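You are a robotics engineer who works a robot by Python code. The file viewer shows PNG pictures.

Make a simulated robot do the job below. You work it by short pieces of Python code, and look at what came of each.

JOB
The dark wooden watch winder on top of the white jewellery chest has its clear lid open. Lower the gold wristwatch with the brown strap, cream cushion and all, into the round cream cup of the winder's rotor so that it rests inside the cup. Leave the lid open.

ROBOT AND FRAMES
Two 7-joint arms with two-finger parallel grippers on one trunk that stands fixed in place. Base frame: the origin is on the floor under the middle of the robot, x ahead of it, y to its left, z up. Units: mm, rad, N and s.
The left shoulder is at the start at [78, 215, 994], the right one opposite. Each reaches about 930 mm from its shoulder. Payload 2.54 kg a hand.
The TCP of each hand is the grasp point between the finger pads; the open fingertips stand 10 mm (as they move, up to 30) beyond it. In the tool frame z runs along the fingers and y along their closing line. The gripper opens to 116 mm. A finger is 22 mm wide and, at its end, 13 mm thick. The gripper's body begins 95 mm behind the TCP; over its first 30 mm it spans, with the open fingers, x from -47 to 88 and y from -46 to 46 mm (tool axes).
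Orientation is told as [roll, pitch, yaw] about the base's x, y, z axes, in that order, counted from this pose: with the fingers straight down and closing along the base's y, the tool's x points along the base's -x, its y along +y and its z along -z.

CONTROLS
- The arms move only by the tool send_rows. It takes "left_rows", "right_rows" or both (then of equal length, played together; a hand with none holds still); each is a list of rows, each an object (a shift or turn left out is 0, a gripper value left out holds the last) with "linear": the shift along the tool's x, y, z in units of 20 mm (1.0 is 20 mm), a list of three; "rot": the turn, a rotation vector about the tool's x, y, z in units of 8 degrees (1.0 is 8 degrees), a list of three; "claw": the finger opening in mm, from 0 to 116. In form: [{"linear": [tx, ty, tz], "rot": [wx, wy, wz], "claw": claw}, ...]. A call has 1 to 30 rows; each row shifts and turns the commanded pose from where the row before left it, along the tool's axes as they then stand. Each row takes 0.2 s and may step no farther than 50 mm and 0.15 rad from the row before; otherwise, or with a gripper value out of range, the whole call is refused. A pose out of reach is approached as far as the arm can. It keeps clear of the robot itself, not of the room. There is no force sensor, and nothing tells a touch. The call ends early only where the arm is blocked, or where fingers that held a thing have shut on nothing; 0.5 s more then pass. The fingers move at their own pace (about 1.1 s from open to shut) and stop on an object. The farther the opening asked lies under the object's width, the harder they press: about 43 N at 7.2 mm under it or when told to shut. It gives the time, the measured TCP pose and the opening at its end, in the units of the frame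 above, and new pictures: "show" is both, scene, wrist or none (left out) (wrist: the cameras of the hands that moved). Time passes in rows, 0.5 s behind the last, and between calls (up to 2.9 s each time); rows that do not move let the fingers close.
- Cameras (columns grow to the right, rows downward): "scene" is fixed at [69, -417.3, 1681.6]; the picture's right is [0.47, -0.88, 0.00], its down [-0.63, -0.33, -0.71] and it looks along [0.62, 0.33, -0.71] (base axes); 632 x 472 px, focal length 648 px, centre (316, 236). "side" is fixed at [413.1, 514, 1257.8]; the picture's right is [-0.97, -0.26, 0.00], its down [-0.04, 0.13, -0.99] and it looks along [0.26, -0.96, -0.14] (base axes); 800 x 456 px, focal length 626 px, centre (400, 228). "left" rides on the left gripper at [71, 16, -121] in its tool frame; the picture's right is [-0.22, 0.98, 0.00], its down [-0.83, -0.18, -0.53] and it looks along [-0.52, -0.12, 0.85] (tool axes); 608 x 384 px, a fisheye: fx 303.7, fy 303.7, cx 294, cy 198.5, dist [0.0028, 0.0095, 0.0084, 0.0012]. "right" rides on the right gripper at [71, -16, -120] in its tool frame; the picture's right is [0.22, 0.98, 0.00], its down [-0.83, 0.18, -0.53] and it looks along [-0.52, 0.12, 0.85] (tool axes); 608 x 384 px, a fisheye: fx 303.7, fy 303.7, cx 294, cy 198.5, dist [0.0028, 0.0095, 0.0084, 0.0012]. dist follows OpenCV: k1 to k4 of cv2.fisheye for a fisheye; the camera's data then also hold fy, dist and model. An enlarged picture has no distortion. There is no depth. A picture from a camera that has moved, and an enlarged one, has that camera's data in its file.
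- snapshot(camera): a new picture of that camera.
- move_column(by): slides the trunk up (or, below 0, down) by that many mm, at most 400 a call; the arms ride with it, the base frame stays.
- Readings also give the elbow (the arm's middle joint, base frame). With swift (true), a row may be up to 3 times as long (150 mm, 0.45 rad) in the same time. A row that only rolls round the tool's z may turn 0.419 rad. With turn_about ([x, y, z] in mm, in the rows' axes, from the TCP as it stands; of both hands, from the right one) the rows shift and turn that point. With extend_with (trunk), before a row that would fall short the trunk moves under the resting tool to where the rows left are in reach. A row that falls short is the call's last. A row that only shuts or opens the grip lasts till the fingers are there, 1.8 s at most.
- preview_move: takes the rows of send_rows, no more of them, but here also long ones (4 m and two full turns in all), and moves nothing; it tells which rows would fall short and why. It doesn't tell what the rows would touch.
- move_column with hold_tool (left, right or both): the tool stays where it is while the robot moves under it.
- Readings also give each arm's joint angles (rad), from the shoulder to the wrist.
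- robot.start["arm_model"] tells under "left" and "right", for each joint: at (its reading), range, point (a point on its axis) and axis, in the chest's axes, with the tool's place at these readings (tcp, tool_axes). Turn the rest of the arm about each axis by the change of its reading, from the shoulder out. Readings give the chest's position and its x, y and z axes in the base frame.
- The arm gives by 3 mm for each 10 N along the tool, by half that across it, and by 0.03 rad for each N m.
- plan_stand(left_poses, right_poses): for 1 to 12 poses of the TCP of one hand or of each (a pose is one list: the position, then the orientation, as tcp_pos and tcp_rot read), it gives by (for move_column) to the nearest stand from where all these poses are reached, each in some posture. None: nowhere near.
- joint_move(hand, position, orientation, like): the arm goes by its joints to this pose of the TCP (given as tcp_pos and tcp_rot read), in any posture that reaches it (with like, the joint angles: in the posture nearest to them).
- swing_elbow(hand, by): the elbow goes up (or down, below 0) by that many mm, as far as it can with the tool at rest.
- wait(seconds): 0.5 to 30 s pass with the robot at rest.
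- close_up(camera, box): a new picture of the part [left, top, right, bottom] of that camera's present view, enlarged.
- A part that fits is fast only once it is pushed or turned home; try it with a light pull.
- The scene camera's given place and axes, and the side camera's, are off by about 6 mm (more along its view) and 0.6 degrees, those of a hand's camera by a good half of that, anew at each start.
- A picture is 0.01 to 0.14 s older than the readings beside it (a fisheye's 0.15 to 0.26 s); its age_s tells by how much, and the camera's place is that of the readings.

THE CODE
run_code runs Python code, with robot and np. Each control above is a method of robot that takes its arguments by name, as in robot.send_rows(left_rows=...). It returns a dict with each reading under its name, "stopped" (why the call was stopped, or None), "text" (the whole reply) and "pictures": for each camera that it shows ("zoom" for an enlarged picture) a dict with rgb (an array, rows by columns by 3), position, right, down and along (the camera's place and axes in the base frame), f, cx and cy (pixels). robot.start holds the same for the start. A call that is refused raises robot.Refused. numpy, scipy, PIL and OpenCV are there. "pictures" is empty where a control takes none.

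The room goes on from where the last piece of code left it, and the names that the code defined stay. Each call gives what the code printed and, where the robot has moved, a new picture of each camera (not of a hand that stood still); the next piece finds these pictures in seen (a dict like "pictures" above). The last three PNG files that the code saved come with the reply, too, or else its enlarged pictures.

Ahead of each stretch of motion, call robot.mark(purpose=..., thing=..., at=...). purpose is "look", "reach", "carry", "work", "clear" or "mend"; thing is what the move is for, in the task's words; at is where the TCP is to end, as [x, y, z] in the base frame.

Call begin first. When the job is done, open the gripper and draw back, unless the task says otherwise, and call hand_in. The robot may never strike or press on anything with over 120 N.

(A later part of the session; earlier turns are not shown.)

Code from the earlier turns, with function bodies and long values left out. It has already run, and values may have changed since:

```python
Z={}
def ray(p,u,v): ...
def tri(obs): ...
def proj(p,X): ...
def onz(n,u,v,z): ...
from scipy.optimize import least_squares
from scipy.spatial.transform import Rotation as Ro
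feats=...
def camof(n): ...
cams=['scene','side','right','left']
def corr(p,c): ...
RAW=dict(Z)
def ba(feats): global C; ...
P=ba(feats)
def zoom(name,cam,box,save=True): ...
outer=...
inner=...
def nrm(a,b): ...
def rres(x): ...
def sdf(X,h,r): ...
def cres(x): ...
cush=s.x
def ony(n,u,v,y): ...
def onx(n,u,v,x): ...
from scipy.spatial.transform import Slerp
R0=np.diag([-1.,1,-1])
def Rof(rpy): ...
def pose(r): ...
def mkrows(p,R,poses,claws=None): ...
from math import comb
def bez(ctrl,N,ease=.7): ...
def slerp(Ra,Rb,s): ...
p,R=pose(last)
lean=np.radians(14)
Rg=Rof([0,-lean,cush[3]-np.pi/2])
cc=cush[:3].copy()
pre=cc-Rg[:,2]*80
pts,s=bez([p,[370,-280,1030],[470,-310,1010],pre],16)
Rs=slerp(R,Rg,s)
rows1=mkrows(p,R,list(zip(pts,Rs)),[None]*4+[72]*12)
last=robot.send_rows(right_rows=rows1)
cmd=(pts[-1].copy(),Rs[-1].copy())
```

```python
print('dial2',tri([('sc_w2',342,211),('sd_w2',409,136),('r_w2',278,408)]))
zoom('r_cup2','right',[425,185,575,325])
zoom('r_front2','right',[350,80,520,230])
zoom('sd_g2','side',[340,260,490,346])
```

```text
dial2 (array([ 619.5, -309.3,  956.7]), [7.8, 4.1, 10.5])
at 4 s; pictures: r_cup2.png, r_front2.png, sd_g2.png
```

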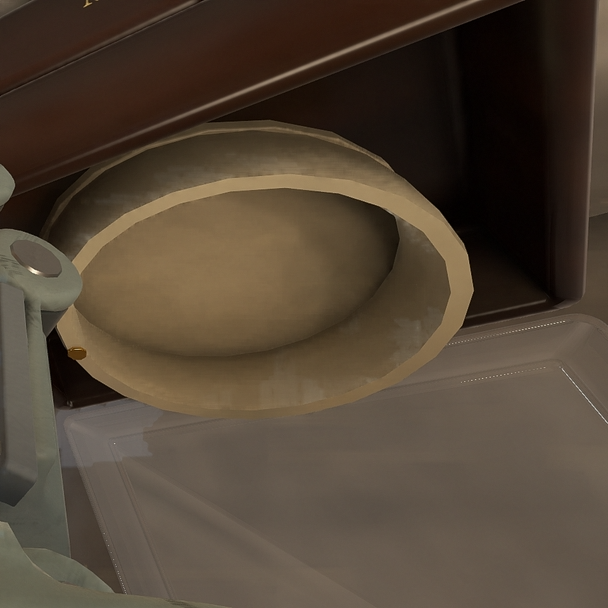

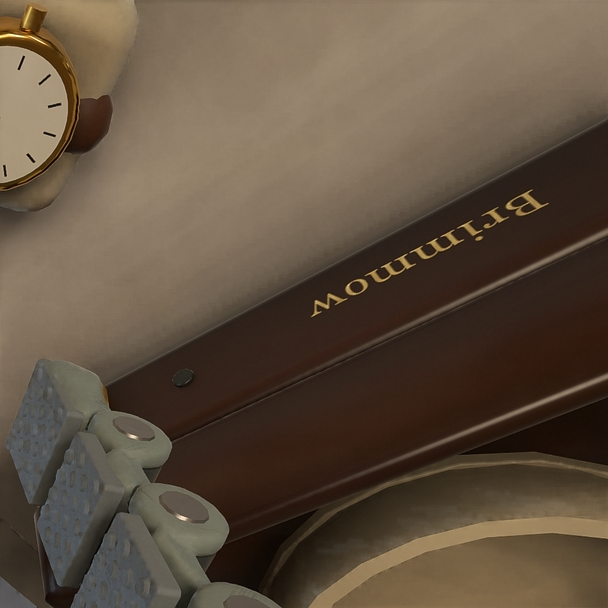

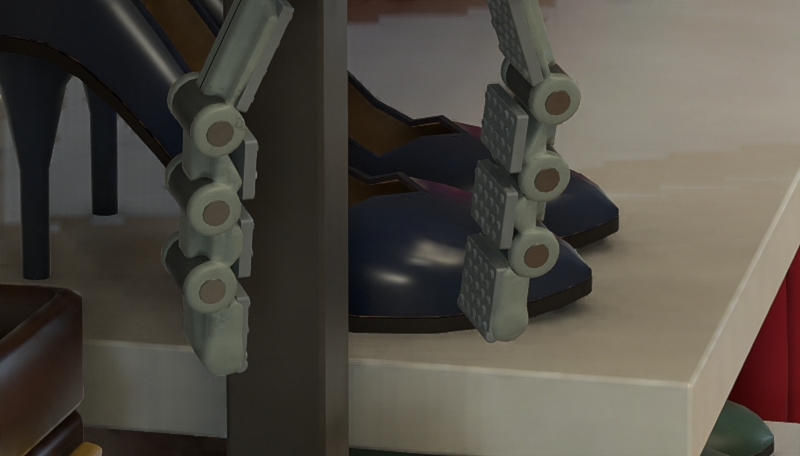

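```python
print(tri([('sc_w2',342,211),('sd_w2',409,136)]))
for n,u,v in [('sc_w2',342,211),('sd_w2',409,136),('r_w2',278,408)]: print(n,onz(n,u,v,956.6))
print('dot',proj(Z['r_cup2'],P['dot']),(77,352),'led',proj(Z['r_front2'],P['led']),(183,378))
for n in ['sc_w2','sd_w2','r_w2','r_cup2','r_front2']: print(n,{k:v for k,v in RAW[n].items() if k!='rgb'})
print({k:v for k,v in seen['right'].items() if k!='rgb'})
p,R=pose(last)
for sg in (1,-1):
    print([proj(Z['sd_g2'],p+R@np.array([13,sg*48.6,z])).round() for z in (-48,-24,0)],proj(Z['sd_g2'],p+R@np.array([11,sg*38,25])).round())
zoom('sc_w3','scene',[375,305,475,380])
zoom('sd_w3','side',[360,340,460,400])
zoom('r_w3','right',[280,0,410,125])
```

```text
(array([ 614.3, -303.1,  956.8]), [0.2, 0.2])
sc_w2 [ 614.3 -303.1  956.6]
sd_w2 [ 614.7 -304.   956.6]
r_w2 [ 628.4 -316.5  956.6]
dot [ 82.54279818 342.06255899] (77, 352) led [181.52173814 352.23709237] (183, 378)
sc_w2 {'position': array([  69. , -417.3, 1681.6]), 'right': array([ 0.4679, -0.8838,  0.    ]), 'down': array([-0.6261, -0.3315, -0.7057]), 'along': array([ 0.6237,  0.3302, -0.7085]), 'f': 4080.6, 'cx': -370.0, 'cy': -434.2, 'age_s': 0.034}
sd_w2 {'position': array([ 413.1,  514. , 1257.8]), 'right': array([-0.9663, -0.2575,  0.    ]), 'down': array([-0.0358,  0.1342, -0.9903]), 'along': array([ 0.255 , -0.9569, -0.1389]), 'f': 4760.8, 'cx': 324.0, 'cy': -851.2, 'age_s': 0.041}
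r_w2 {'position': array([ 569.8, -289.1, 1113. ]), 'right': array([ 0.6724,  0.738 , -0.0556]), 'down': array([ 0.5416, -0.4394,  0.7168]), 'along': array([ 0.5046, -0.512 , -0.6951]), 'f': 1084.3, 'cx': 76.8, 'cy': 875.7, 'age_s': 0.207}
r_cup2 {'position': array([ 569.8, -289.1, 1113. ]), 'right': array([ 0.6724,  0.738 , -0.0556]), 'down': array([ 0.5416, -0.4394,  0.7168]), 'along': array([ 0.5046, -0.512 , -0.6951]), 'f': 646.8, 'cx': -297.8, 'cy': 120.0, 'age_s': 0.207}
r_front2 {'position': array([ 569.8, -289.1, 1113. ]), 'right': array([ 0.6724,  0.738 , -0.0556]), 'down': array([ 0.5416, -0.4394,  0.7168]), 'along': array([ 0.5046, -0.512 , -0.6951]), 'f': 774.1, 'cx': -145.1, 'cy': 451.8, 'age_s': 0.207}
{'position': array([ 569.8, -289.1, 1113. ]), 'right': array([ 0.6724,  0.738 , -0.0556]), 'down': array([ 0.5416, -0.4394,  0.7168]), 'along': array([ 0.5046, -0.512 , -0.6951]), 'f': 303.7, 'cx': 294.0, 'cy': 198.5, 'fy': 303.7, 'dist': array([0.0028, 0.0095, 0.0084, 0.0012]), 'model': 'fisheye', 'age_s': 0.207}
[array([209., 137.]), array([203., 217.]), array([198., 295.])] [226. 367.]
[array([542., 106.]), array([533., 184.]), array([524., 260.])] [479. 338.]
at 4 s; pictures: sc_w3.png, sd_w3.png, r_w3.png
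```

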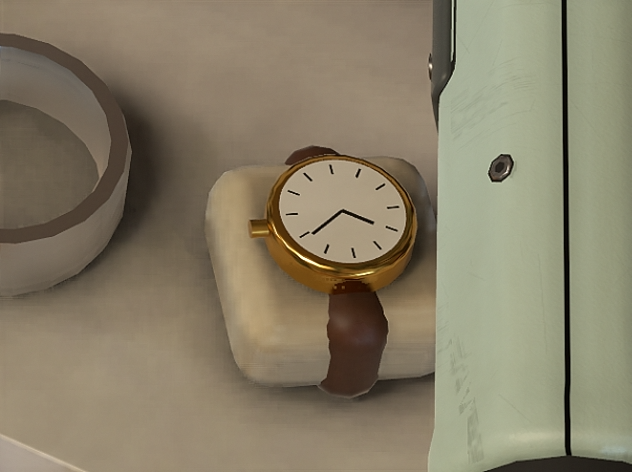

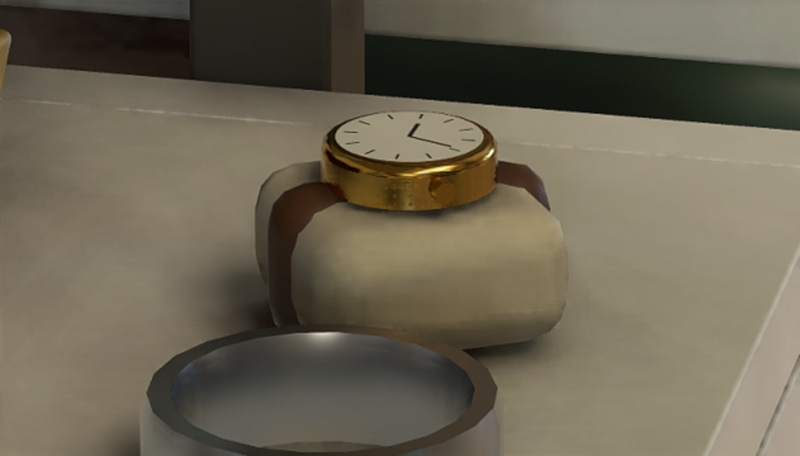

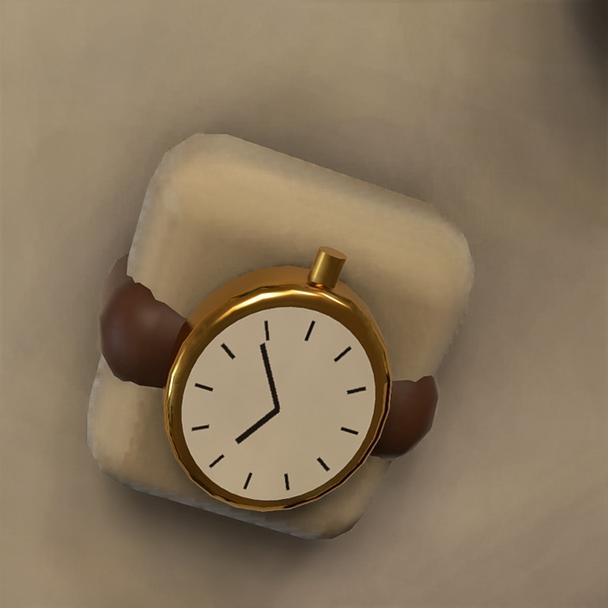

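```python
last=robot.wait(seconds=1.0);print(last['text'])
zoom('sc_w3','scene',[375,305,475,380])
zoom('sd_w3','side',[360,340,460,400])
zoom('r_w3','right',[280,0,410,125])
print({k:v for k,v in RAW['r_w3'].items() if k!='rgb'})
```

```text
time: 4.6
left_tcp_pos: [331.8, -32.8, 1216.5]
left_tcp_rot: [0.0, 0.0, -0.001]
left_finger_gap: 115.8
left_joint angles: [2.59, 0.183, -1.504, 1.278, -0.6, 2.009, -1.778]
left_elbow: [259.1, 262.8, 1291.5]
right_tcp_pos: [637.4, -359.6, 1012.6]
right_tcp_rot: [-0.002, -0.246, -0.946]
right_finger_gap: 71.3
right_joint angles: [-0.737, 2.496, 0.831, 1.215, -1.166, 1.593, -1.855]
right_elbow: [281.5, -412.7, 1202.3]
trunk travel left (down, up): [-231.0, 58.0]
chest position: [47.0, -0.2, 994.3]
chest axes: [[1.0, 0.0, 0.0], [0.0, 1.0, 0.0], [0.0, 0.0, 1.0]]
{'position': array([ 568.9, -288. , 1112.6]), 'right': array([ 0.6717,  0.7388, -0.053 ]), 'down': array([ 0.5394, -0.4389,  0.7186]), 'along': array([ 0.5078, -0.5113, -0.6933]), 'f': 1084.3, 'cx': 76.8, 'cy': 875.7, 'age_s': 0.206}
at 5 s; pictures: scene, side, sc_w3.png, sd_w3.png, r_w3.png
```

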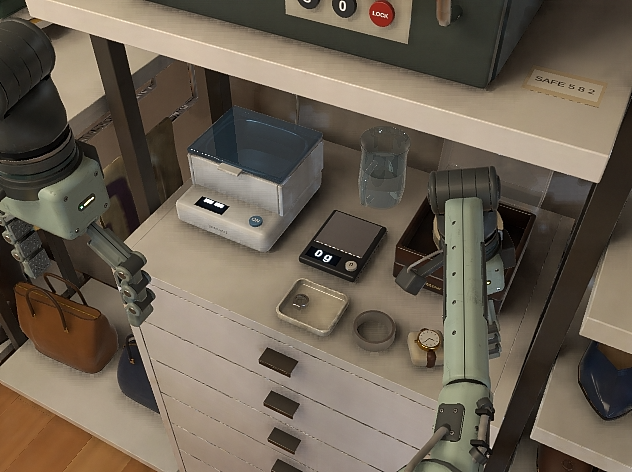

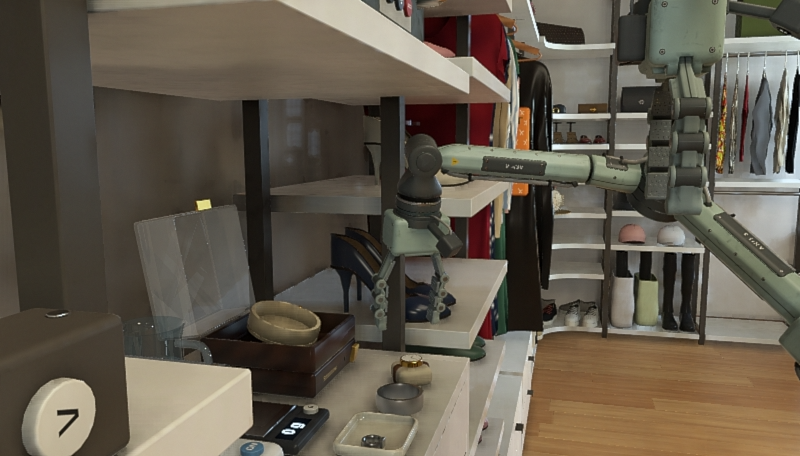

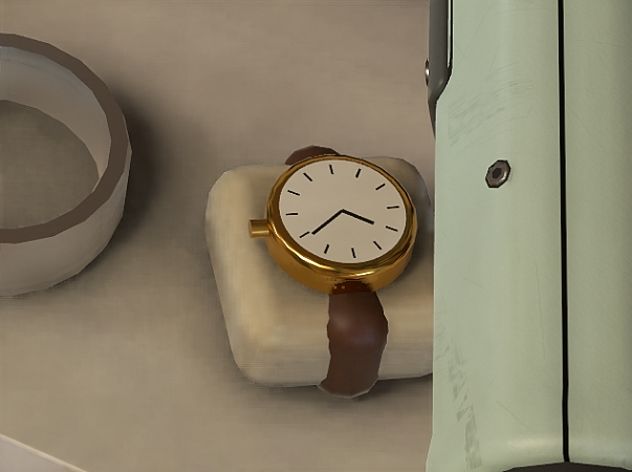

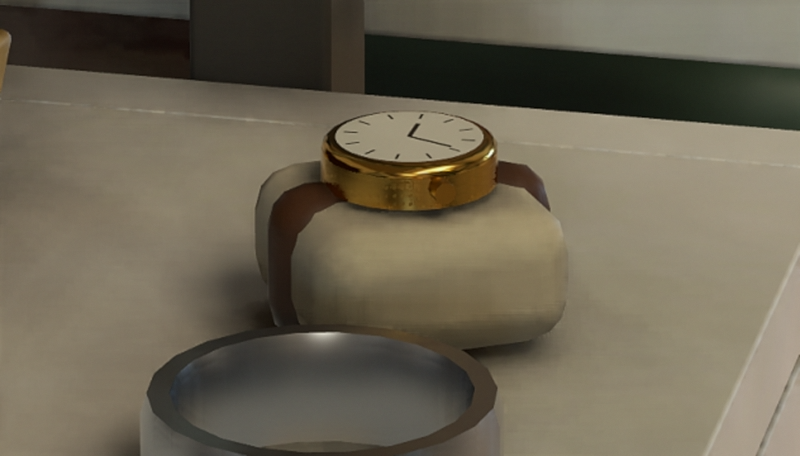

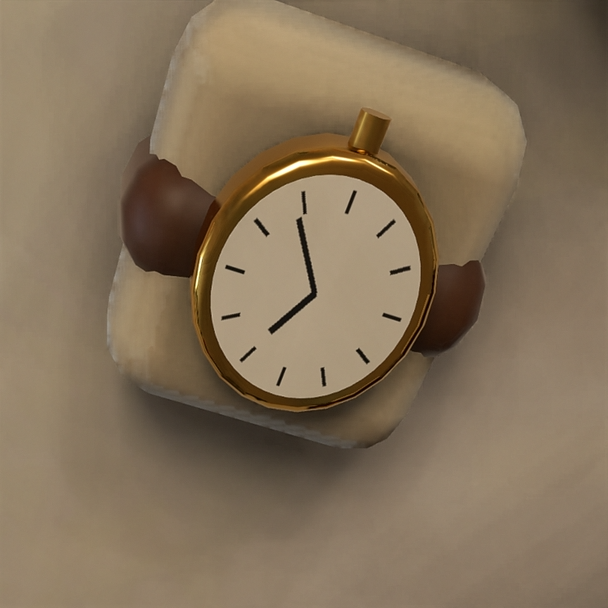

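```python
print('dial2',tri([('sc_w3',342,211),('sd_w3',409,136),('r_w3',315,293)]))
zoom('r_cup2','right',[425,175,585,325])
zoom('r_front2','right',[350,80,520,230])
zoom('sd_g2','side',[340,260,490,346])
```

```text
dial2 (array([ 616. , -303.2,  956.8]), [1.4, 1.5, 2.7])
at 5 s; pictures: r_cup2.png, r_front2.png, sd_g2.png
```

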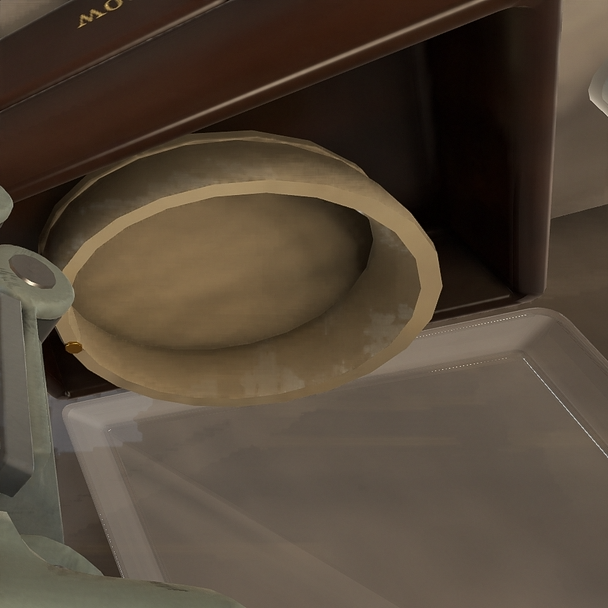

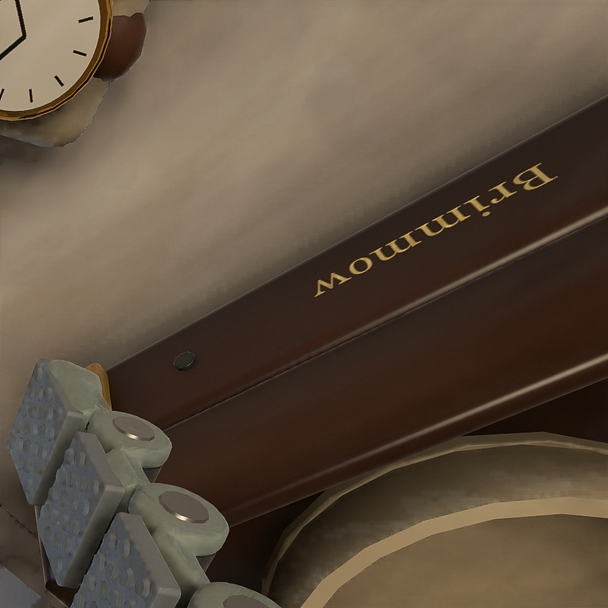

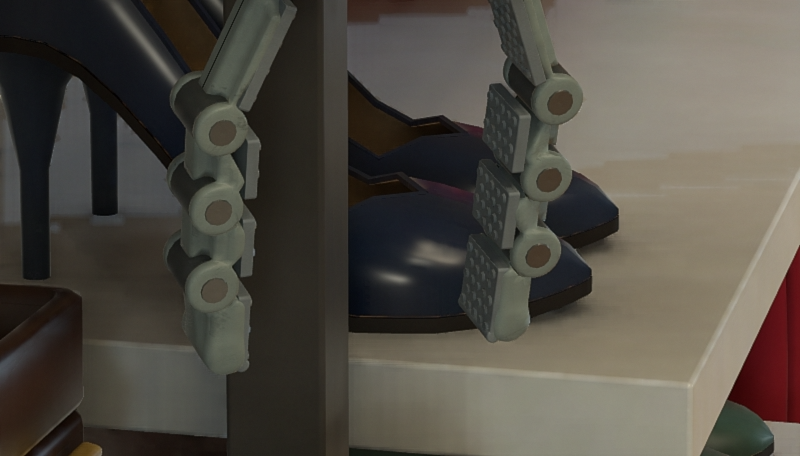

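```python
zoom('r_fa','right',[110,120,250,240])
zoom('r_fb','right',[335,150,465,290])
zoom('r_top','right',[270,0,520,130])
```

```text
at 5 s; pictures: r_fa.png, r_fb.png, r_top.png
```

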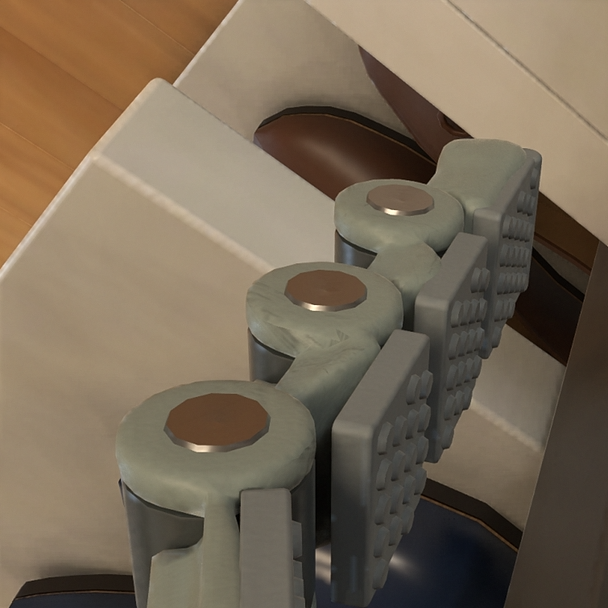

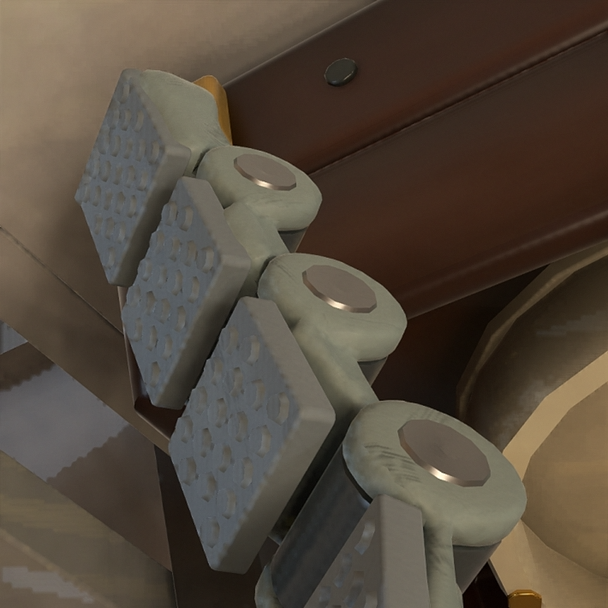

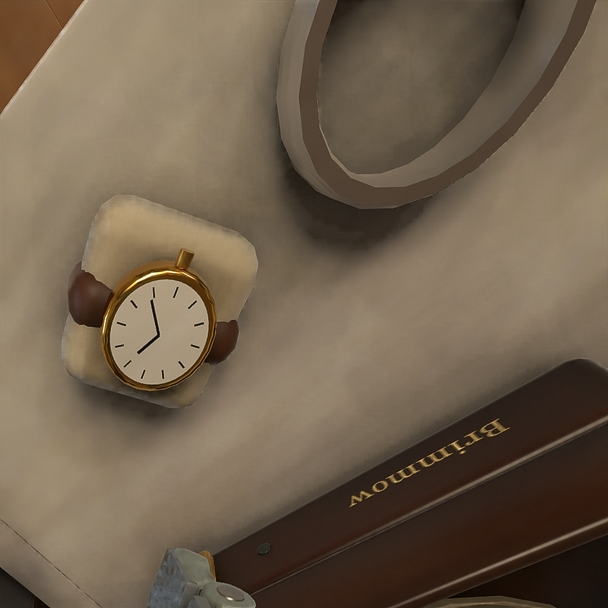

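```python
feats['dial2']=[('sc_w3',342,211),('sd_w3',409,136),('r_w3',315,293)]
feats['dot'].append(('r_cup2',73,346));feats['led'].append(('r_front2',184,360))
pins=[('sd_g2',1,0,223,133),('sd_g2',1,1,219,213),('sd_g2',1,2,215,291),('sd_g2',-1,0,560,103),('sd_g2',-1,1,549,181),('sd_g2',-1,2,538,257),
('r_fa',-1,0,217,419),('r_fa',-1,1,326,288),('r_fa',-1,2,400,198),('r_fb',1,0,445,451),('r_fb',1,1,340,287),('r_fb',1,2,265,170)]
p,R=pose(last)
names=list(feats);X0=np.array([tri(feats[n])[0] for n in names])
def res(x):
    cs=x[:24].reshape(4,6);g=x[24:31];X=x[31:].reshape(-1,3);r=[]
    for i,c in enumerate(cams):
        s=1 if i<2 else .55
        r+=list(cs[i,:3]/(np.array([3.5,3.5,6])*s))+list(cs[i,3:]/(np.radians(.4)*s))
    for n,Pp in zip(names,X):
        for im,u,v in feats[n]:
            r+=list((proj(corr(RAW[im],cs[cams.index(camof(im))]),Pp)-[u,v])/1.5)
    for im,sg,k,u,v in pins:
        r+=list((proj(corr(RAW[im],cs[cams.index(camof(im))]),p+R@np.array([g[0],sg*g[1+k],g[4+k]]))-[u,v])/2)
    r.append((g[0]-13.3)/1)
    return np.array(r)
s=least_squares(res,np.r_[np.zeros(24),13,48,48,48,-48,-24,0,X0.ravel()],x_scale=np.r_[np.tile([1,1,1,.002,.002,.002],4),np.ones(X0.size+7)])
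C=dict(zip(cams,s.x[:24].reshape(4,6)));P=dict(zip(names,s.x[31:].reshape(-1,3)));cov=np.linalg.inv(s.jac.T@s.jac)
for c in cams:print(c,C[c][:3].round(1),np.degrees(C[c][3:]).round(2))
for i,n in enumerate(names):print(n,P[n].round(1),np.sqrt(np.diag(cov)[31+3*i:34+3*i]).round(1))
print('pins',s.x[24:31].round(1),'cost',s.cost,np.abs(s.fun[24:]).max())
for n in RAW: Z[n]=corr(RAW[n],C[camof(n)])
sil={'sc_w3':[(205,215),(210,190),(226,171),(250,165),(282,164),(385,157),(410,163),(424,182),(215,280),(232,355),(250,380),(280,387),(400,379)],
'sd_w3':[(254,215),(261,183),(285,166),(318,161),(256,255),(566,240),(568,285),(560,322),(535,339),(480,347)],
'r_w3':[(195,15),(165,80),(110,290),(107,340),(118,373),(150,395),(250,423),(350,447),(385,440),(400,410),(490,250),(524,160),(520,110),(490,77),(400,40),(310,8)]}
s=least_squares(cres,[617,-303,934,.56,25,25,12.6,9]);cush=s.x;print('cush',s.x.round(2),np.degrees(s.x[3]),np.std(s.fun))
outer['r_cup2']=[(85,240),(130,210),(180,190),(240,180),(300,180),(350,190),(400,210),(433,245),(442,285),(430,320),(400,355),(340,388),(270,404),(220,405),(160,399),(110,385),(72,360)]
inner['r_cup2']=[(95,250),(140,219),(200,199),(265,192),(320,198),(375,218),(410,250),(420,285),(405,325),(365,360),(310,385),(250,394),(180,391),(120,374)]
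s=least_squares(rres,[795,-290,1008,-.3,0,48,44],loss='soft_l1')
cupc=s.x[:3];cupn=nrm(*s.x[3:5]);print('cup',cupc.round(1),s.x[5:],cupn,np.degrees(np.arccos(cupn[2])),np.std(s.fun))
Rc=Ro.from_euler('z',cush[3]).as_matrix()
for uv,dz in [((121,205),6),((485,290),6)]: print('strap',(onz('r_w3',*uv,cush[2]+dz)-cush[:3])@Rc)
print('bangle',[np.linalg.norm(onz('r_top',u,v,P['bangle'][2])-P['bangle']).round(1) for u,v in [(360,208),(440,190),(545,95)]])
# fingertip in tool frame
def ontoolx(n,u,v,x,p,R):
    o,d=ray(Z[n],u,v);o=R.T@(o-p);d=R.T@d;return (o+d*(x-o[0])/d[0]).round(1)
for n,u,v in [('r_fa',540,152),('r_fa',445,143),('r_fb',124,70),('r_fb',205,88),('sd_g2',492,342),('sd_g2',528,328),('sd_g2',248,368),('sd_g2',208,365),('r_fa',336,205),('r_fb',322,200)]: print(n,ontoolx(n,u,v,11,p,R))
```

```text
scene [ 1.5 -4.1  4.3] [ 0.27  0.04 -0.02]
side [ 0.6  1.2 -8.5] [ 0.05 -0.25  0.16]
right [-1.9 -1.4 -0.7] [ 0.2  -0.08 -0.12]
left [0.6 1.5 1.5] [-0.1   0.1  -0.03]
dial [ 651.5 -376.7  953. ] [0.7 0.9 2.2]
dot [ 802.3 -338.1 1007.1] [1.2 1.  2.1]
led [ 723.8 -319.9  938.1] [0.9 0.9 2.3]
btn [ 703.8 -145.   939. ] [1.2 1.1 2.3]
on [692.1  20.3 971.7] [1.4 1.3 2.3]
bangle [ 613.2 -224.4  935.9] [0.9 1.  2.2]
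corner [ 555.3 -429.8  916. ] [1.  1.7 2.4]
shelf [ 560.3 -431.1 1327.1] [1.1 1.8 1.8]
dial2 [ 618.8 -304.8  953.3] [0.6 0.7 2.1]
pins [ 13.4  49.7  49.1  48.5 -46.8 -22.7   1.3] cost 11.45868541416349 1.5104434293902311
cush [ 6.1879e+02 -3.0488e+02  9.3100e+02  5.7000e-01  2.4850e+01  2.5010e+01
  1.2840e+01  8.8100e+00] 32.7696316415989 0.26792453117820936
cup [ 801.8 -289.5 1006.8] [51.01760215 45.85534756] [-0.29201388 -0.00202603  0.95641193] 16.978983780614495 0.7933615693230788
strap [-27.02578711  -1.18100956   6.00316004]
strap [27.38884373  2.7999389   6.00316004]
bangle [np.float64(31.9), np.float64(31.0), np.float64(30.3)]
r_fa [ 11.  -36.6  30.4]
r_fa [ 11.  -49.3  26.6]
r_fb [11.  37.1 29.6]
r_fb [11.  49.3 29.1]
sd_g2 [ 11.  -38.1  29.3]
sd_g2 [ 11. -49.  26.]
sd_g2 [11.  35.9 28.5]
sd_g2 [11.  47.8 26. ]
r_fa [ 11.  -55.9   0.9]
r_fb [11.  57.   1.1]
at 5 s; pictures: none, as the robot has not moved
```

```python
cc=cush[:3].copy();Rg=Rof([0,-lean,cush[3]-np.pi/2]);pg=cc-25*Rg[:,2]
p,R=pose(last)
print('cmd vs measured',(p-cmd[0]).round(1))
pts,s=bez([p,pg-62*Rg[:,2]+[8,-14,0],pg-55*Rg[:,2],pg],9,ease=.8)
Rs=slerp(R,Rg,s*1.5)
for q in pts: print(q.round(1),((q-pg)@Rg).round(1))
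robot.mark(purpose='reach',thing='gold wristwatch on its cream cushion',at=[float(v) for v in pg])
last=robot.send_rows(right_rows=mkrows(p,R,list(zip(pts,Rs))))
print(last['text'],pg)
zoom('r_g','right',[170,70,440,290])
zoom('sd_g3','side',[340,310,490,396])
```

```text
cmd vs measured [ 1.7 -0.4  0.3]
[ 635.4 -354.3 1012.8] [-68.8 -12.8 -42.2]
[ 631.5 -344.1 1013.1] [-58.5 -10.5 -45. ]
[ 626.2 -330.4 1012.9] [-44.5  -7.6 -48.3]
[ 620.  -314.8 1010.6] [-28.   -4.4 -50.1]
[ 614.4 -300.9 1002. ] [-11.6  -1.5 -45.3]
[ 612.8 -296.1  986.1] [ -3.1  -0.3 -31. ]
[ 613.6 -297.   971.5] [ -0.6  -0.  -16.6]
[ 614.8 -298.7  960.8] [-0.1 -0.  -5.7]
[ 615.5 -299.8  955.3] [0. 0. 0.]
time: 6.8
left_tcp_pos: [331.9, -32.7, 1216.5]
left_tcp_rot: [0.0, 0.0, -0.001]
left_finger_gap: 115.8
left_joint angles: [2.592, 0.183, -1.504, 1.278, -0.6, 2.009, -1.778]
left_elbow: [259.1, 262.8, 1291.5]
right_tcp_pos: [614.7, -300.1, 956.0]
right_tcp_rot: [0.001, -0.246, -0.996]
right_finger_gap: 71.3
right_joint angles: [-0.775, 2.478, 0.873, 1.459, -1.206, 1.518, -1.571]
right_elbow: [288.1, -418.9, 1189.4]
right joints allow a turn about the tool's z of: [4.538, -1.396]
trunk travel left (down, up): [-231.0, 58.0]
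chest position: [47.0, -0.2, 994.2]
chest axes: [[1.0, 0.0, 0.0], [0.0, 1.0, -0.0001], [0.0, 0.0001, 1.0]] [ 615.51191231 -299.79337332  955.25423312]
at 7 s; pictures: scene, right, side, r_g.png, sd_g3.png
```

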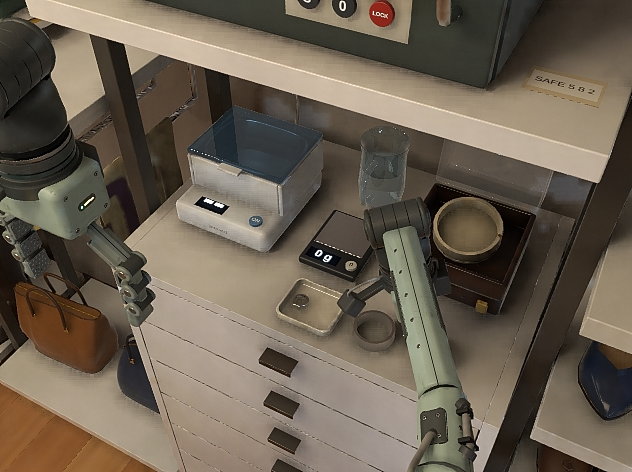

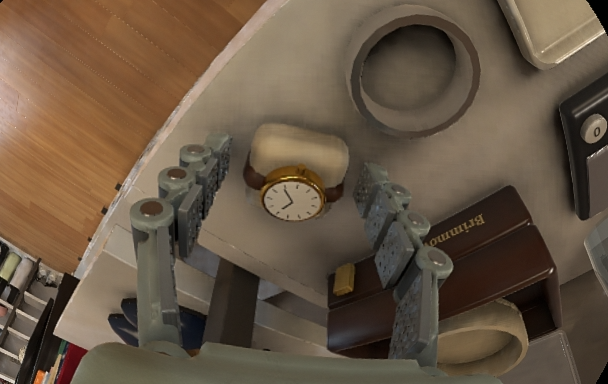

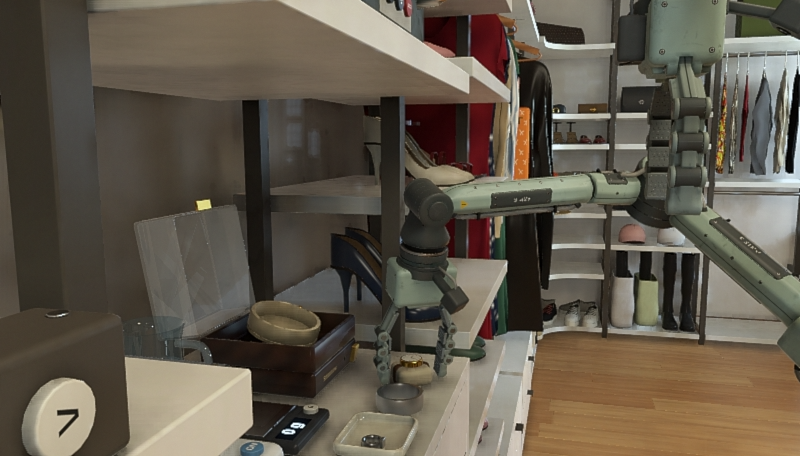

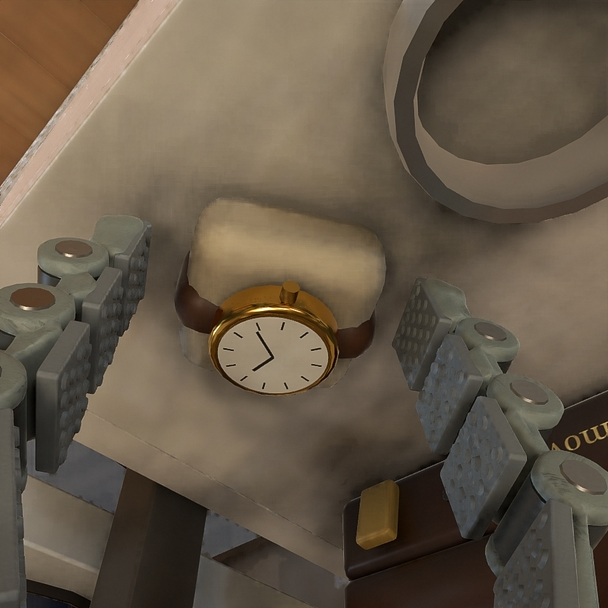

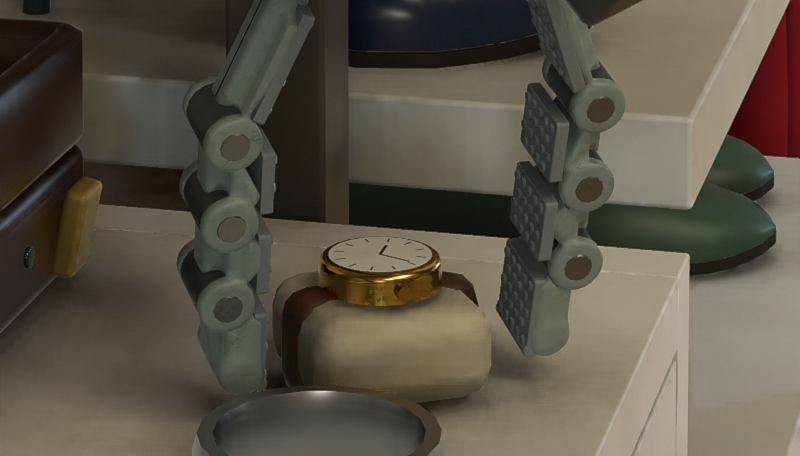

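```python
last=robot.send_rows(right_rows=[{'claw':45}])
print(last['right_tcp_pos'],last['right_tcp_rot'],last['right_finger_gap'],last['stopped'])
zoom('r_g','right',[200,90,400,260])
zoom('sd_g3','side',[340,310,490,396])
```

```text
[614.7, -300.3, 956.0] [0.001, -0.246, -0.996] 55.0 None
at 8 s; pictures: scene, right, side, r_g.png, sd_g3.png
```

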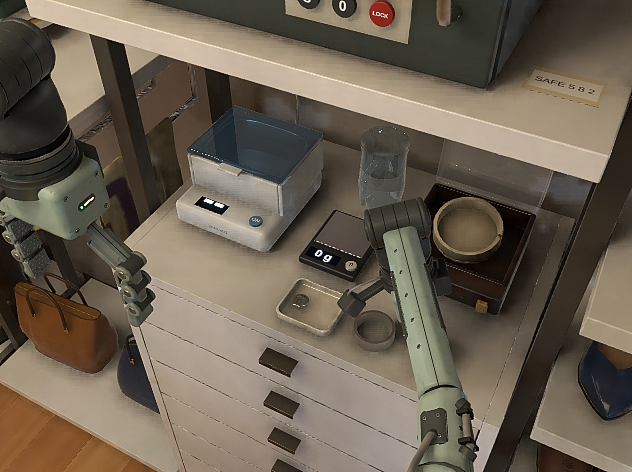

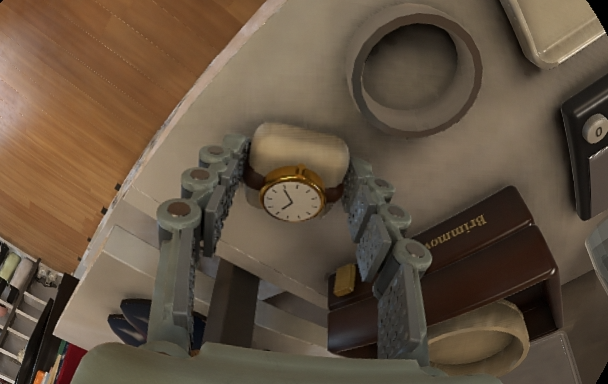

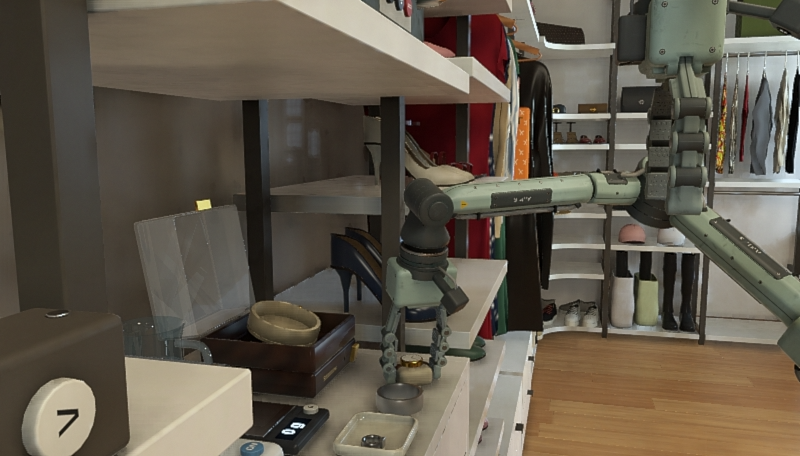

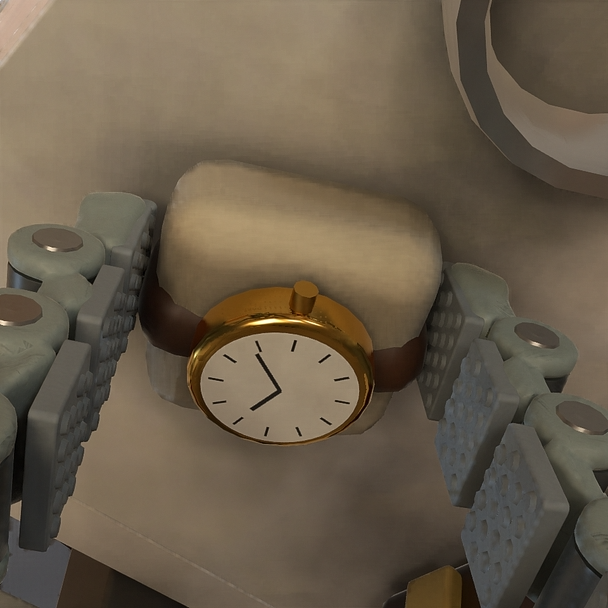

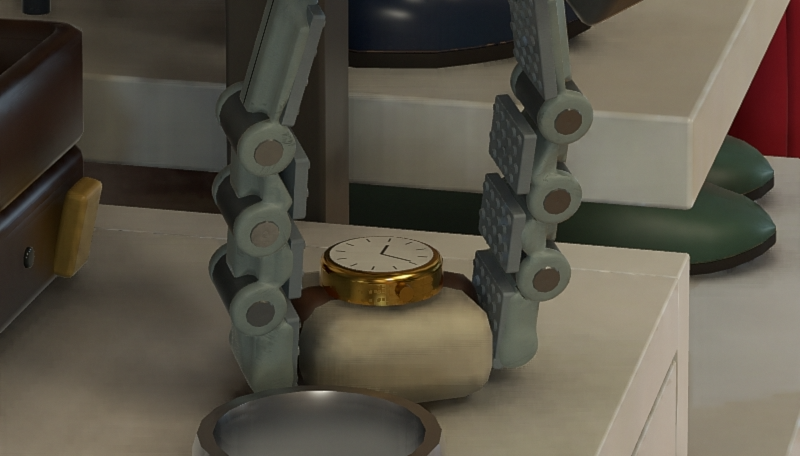

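```python
p,R=pose(last)
Robj=Ro.from_euler('z',cush[3]-np.pi/2).as_matrix()
ot=R.T@(cc-p);print('in hand',ot.round(1));ot[1]=0;Rel=R.T@Robj
def cupframe(n):
    y=np.cross(n,[1,0,0]);y/=np.linalg.norm(y);return np.stack([np.cross(y,n),y,n],1)
Rcup=cupframe(cupn);Rp=Rcup@Rel.T
ctar=cupc+(-22+14.8)*cupn;cpre=ctar+40*cupn
c0=p+R@ot
cs_,s=bez([c0,c0+[0,0,100],[670,-297,1042],cpre],14,ease=.8)
Rs=slerp(R,Rp,(s-.06)/.78)
corn=np.array([[a,b,-14.8] for a in (-25,25) for b in (-28,28)])
poses=[]
for c,Q in zip(cs_,Rs):
    q=c-Q@ot;poses.append((q,Q));K=c+corn@(Q@Rel).T
    print(c.round(0),'low',K[:,2].min().round(0),'front',K[:,0].max().round(0),'over rim',((K-cupc)@cupn).min().round(0),'wrist',(q-235*Q[:,2]).round(0))
rows2=mkrows(p,R,poses)
print(max(np.linalg.norm(r['rot'])*8 for r in rows2),max(np.linalg.norm(r['linear'])*20 for r in rows2))
print(robot.preview_move(right_rows=rows2)['text'])
```

```text
in hand [ 0.2  0.9 25.7]
[ 618. -305.  937.] low 922.0 front 655.0 over rim -38.0 wrist [ 583. -252. 1190.]
[ 619. -305.  949.] low 934.0 front 656.0 over rim -27.0 wrist [ 582. -252. 1201.]
[ 620. -305.  964.] low 948.0 front 658.0 over rim -12.0 wrist [ 574. -252. 1215.]
[ 625. -304.  983.] low 966.0 front 663.0 over rim 5.0 wrist [ 566. -253. 1232.]
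[ 634. -303. 1002.] low 984.0 front 673.0 over rim 22.0 wrist [ 563. -255. 1248.]
[ 651. -301. 1018.] low 999.0 front 688.0 over rim 34.0 wrist [ 565. -259. 1261.]
[ 672. -299. 1029.] low 1009.0 front 709.0 over rim 39.0 wrist [ 573. -264. 1268.]
[ 695. -297. 1035.] low 1014.0 front 730.0 over rim 40.0 wrist [ 584. -270. 1269.]
[ 718. -295. 1038.] low 1016.0 front 751.0 over rim 37.0 wrist [ 597. -278. 1268.]
[ 740. -293. 1039.] low 1017.0 front 770.0 over rim 33.0 wrist [ 610. -287. 1265.]
[ 759. -292. 1039.] low 1017.0 front 787.0 over rim 28.0 wrist [ 625. -293. 1262.]
[ 775. -291. 1039.] low 1017.0 front 803.0 over rim 24.0 wrist [ 640. -292. 1262.]
[ 786. -290. 1038.] low 1017.0 front 814.0 over rim 20.0 wrist [ 652. -291. 1262.]
[ 792. -290. 1038.] low 1017.0 front 820.0 over rim 18.0 wrist [ 658. -290. 1262.]
7.580386280434452 22.788265389309714
right hand would fall short: row 13, 14 (row 13: joint 2 at its end (1 is at the shoulder); short by 6.0 mm and 0.0 rad; another posture of the arm reaches the last pose; with extend_with the robot looks for a place from which the rows are in reach)
at 8 s; pictures: scene, side
```

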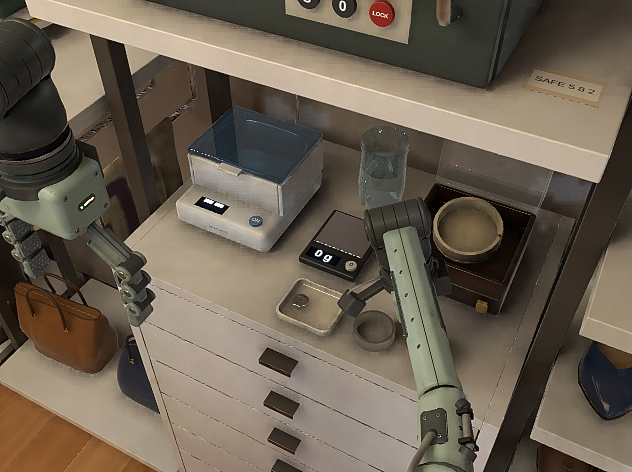

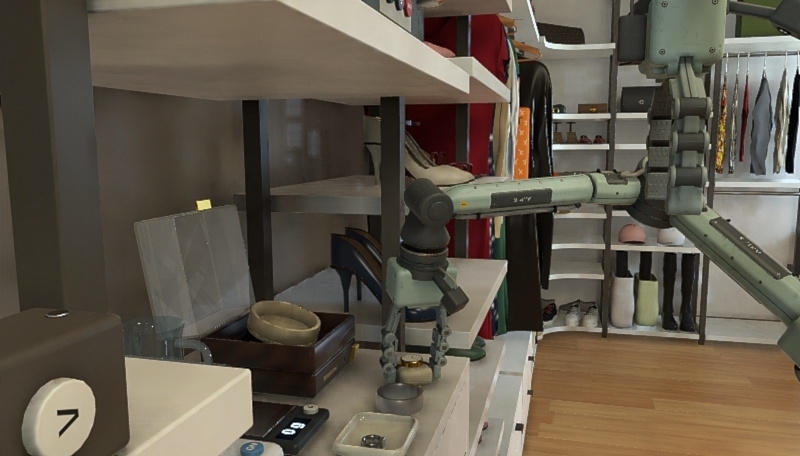

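```python
robot.mark(purpose='carry',thing='gold wristwatch on its cream cushion',at=[float(v) for v in ctar-Rp@ot])
last=robot.move_column(by=55);print(last['text'])
zoom('r_h','right',[200,90,400,260])
def plan_carry():
    p,R=pose(last);c0=p+R@ot
    cs_,s=bez([c0,c0+[15,1,40],[690,-297,1040],cpre],12,ease=.7)
    Rs=slerp(R,Rp,s/.95);poses=[]
    for c,Q in zip(cs_,Rs):
        q=c-Q@ot;poses.append((q,Q));K=c+corn@(Q@Rel).T
        print(c.round(0),'low',K[:,2].min().round(0),'front',K[:,0].max().round(0),'over rim',((K-cupc)@cupn).min().round(0),'wrist',(q-235*Q[:,2]).round(0))
    rows=mkrows(p,R,poses+[(ctar+h*cupn-Rp@ot,Rp) for h in (30,20,10,0)])
    print(max(np.linalg.norm(r['rot'])*8 for r in rows))
    print(robot.preview_move(right_rows=rows)['text'])
    return rows[:-4]
rows2=plan_carry()
```

```text
time: 9.1
left_tcp_pos: [332.2, -32.8, 1270.8]
left_tcp_rot: [0.0, 0.0, -0.001]
left_finger_gap: 115.8
left_joint angles: [2.592, 0.185, -1.504, 1.279, -0.6, 2.007, -1.778]
left_elbow: [261.7, 260.9, 1343.9]
right_tcp_pos: [614.6, -299.4, 1009.2]
right_tcp_rot: [-0.001, -0.244, -0.996]
right_finger_gap: 55.0
right_joint angles: [-0.784, 2.473, 0.887, 1.459, -1.215, 1.527, -1.569]
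right_elbow: [289.2, -419.3, 1240.9]
trunk travel left (down, up): [-286.0, 3.0]
chest position: [49.0, 0.0, 1047.6]
chest axes: [[1.0, 0.0, -0.0004], [0.0, 1.0, 0.0002], [0.0004, -0.0002, 1.0]]
[ 621. -304.  991.] low 976.0 front 658.0 over rim 13.0 wrist [ 582. -251. 1243.]
[ 628. -304. 1001.] low 985.0 front 666.0 over rim 21.0 wrist [ 581. -251. 1252.]
[ 640. -303. 1012.] low 995.0 front 678.0 over rim 29.0 wrist [ 582. -251. 1261.]
[ 656. -301. 1021.] low 1003.0 front 694.0 over rim 34.0 wrist [ 586. -253. 1267.]
[ 675. -299. 1028.] low 1009.0 front 713.0 over rim 36.0 wrist [ 593. -255. 1271.]
[ 696. -297. 1032.] low 1013.0 front 733.0 over rim 35.0 wrist [ 601. -260. 1272.]
[ 717. -295. 1035.] low 1015.0 front 753.0 over rim 33.0 wrist [ 611. -265. 1272.]
[ 738. -294. 1037.] low 1016.0 front 772.0 over rim 30.0 wrist [ 621. -272. 1269.]
[ 757. -292. 1038.] low 1017.0 front 788.0 over rim 27.0 wrist [ 632. -280. 1267.]
[ 773. -291. 1038.] low 1017.0 front 802.0 over rim 23.0 wrist [ 642. -287. 1264.]
[ 785. -290. 1038.] low 1017.0 front 813.0 over rim 20.0 wrist [ 650. -291. 1262.]
[ 792. -290. 1038.] low 1017.0 front 820.0 over rim 18.0 wrist [ 658. -290. 1262.]
7.000756861183212
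every row is in reach
at 9 s; pictures: scene, right, left, side, r_h.png
```

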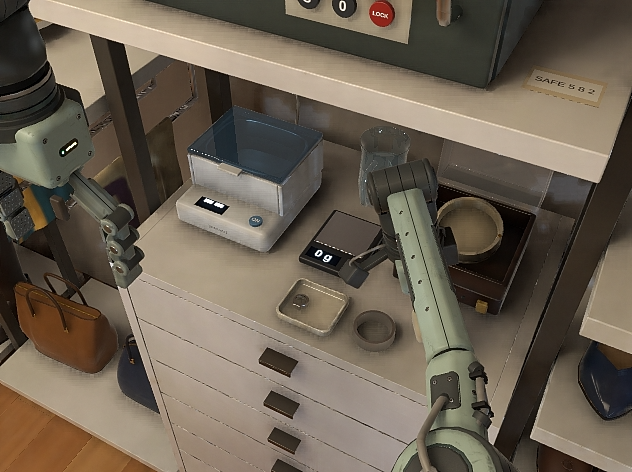

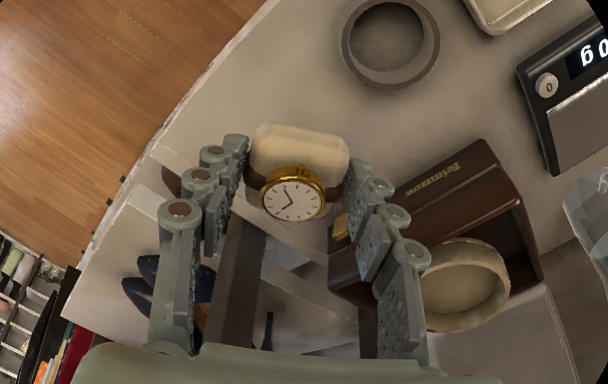

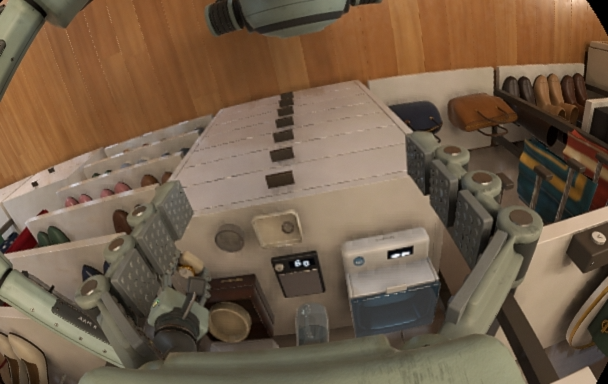

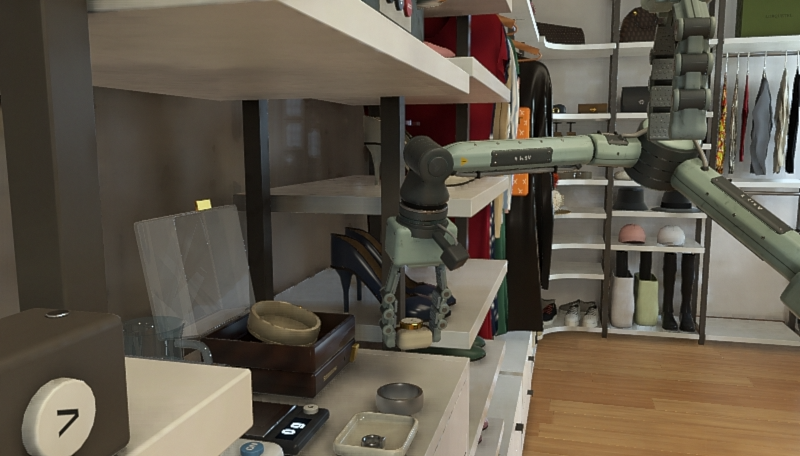

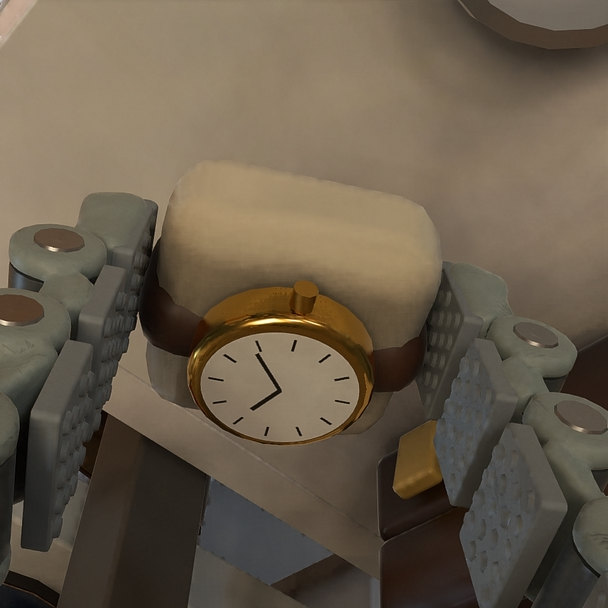

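```python
last=robot.send_rows(right_rows=rows2);print(last['text']);print(cpre-Rp@ot)
zoom('r_p','right',[170,80,430,300])
zoom('sd_p','side',[220,255,380,346])
```

```text
time: 11.8
left_tcp_pos: [332.0, -32.5, 1269.5]
left_tcp_rot: [0.0, 0.0, -0.001]
left_finger_gap: 115.8
left_joint angles: [2.592, 0.183, -1.504, 1.278, -0.6, 2.009, -1.778]
left_elbow: [258.1, 257.2, 1344.4]
right_tcp_pos: [778.9, -290.0, 1061.0]
right_tcp_rot: [0.004, -0.546, -0.003]
right_finger_gap: 55.0
right_joint angles: [-0.983, 2.566, 1.073, 1.023, -1.276, 1.19, -2.758]
right_elbow: [335.4, -389.2, 1208.2]
right joints allow a turn about the tool's z of: [5.76, -0.175]
trunk travel left (down, up): [-286.0, 3.0]
chest position: [48.3, -0.2, 1048.9]
chest axes: [[1.0, 0.0, -0.0001], [0.0, 1.0, 0.0], [0.0001, 0.0, 1.0]]
[ 779.09915181 -289.63894571 1060.32176113]
at 12 s; pictures: scene, right, side, r_p.png, sd_p.png
```

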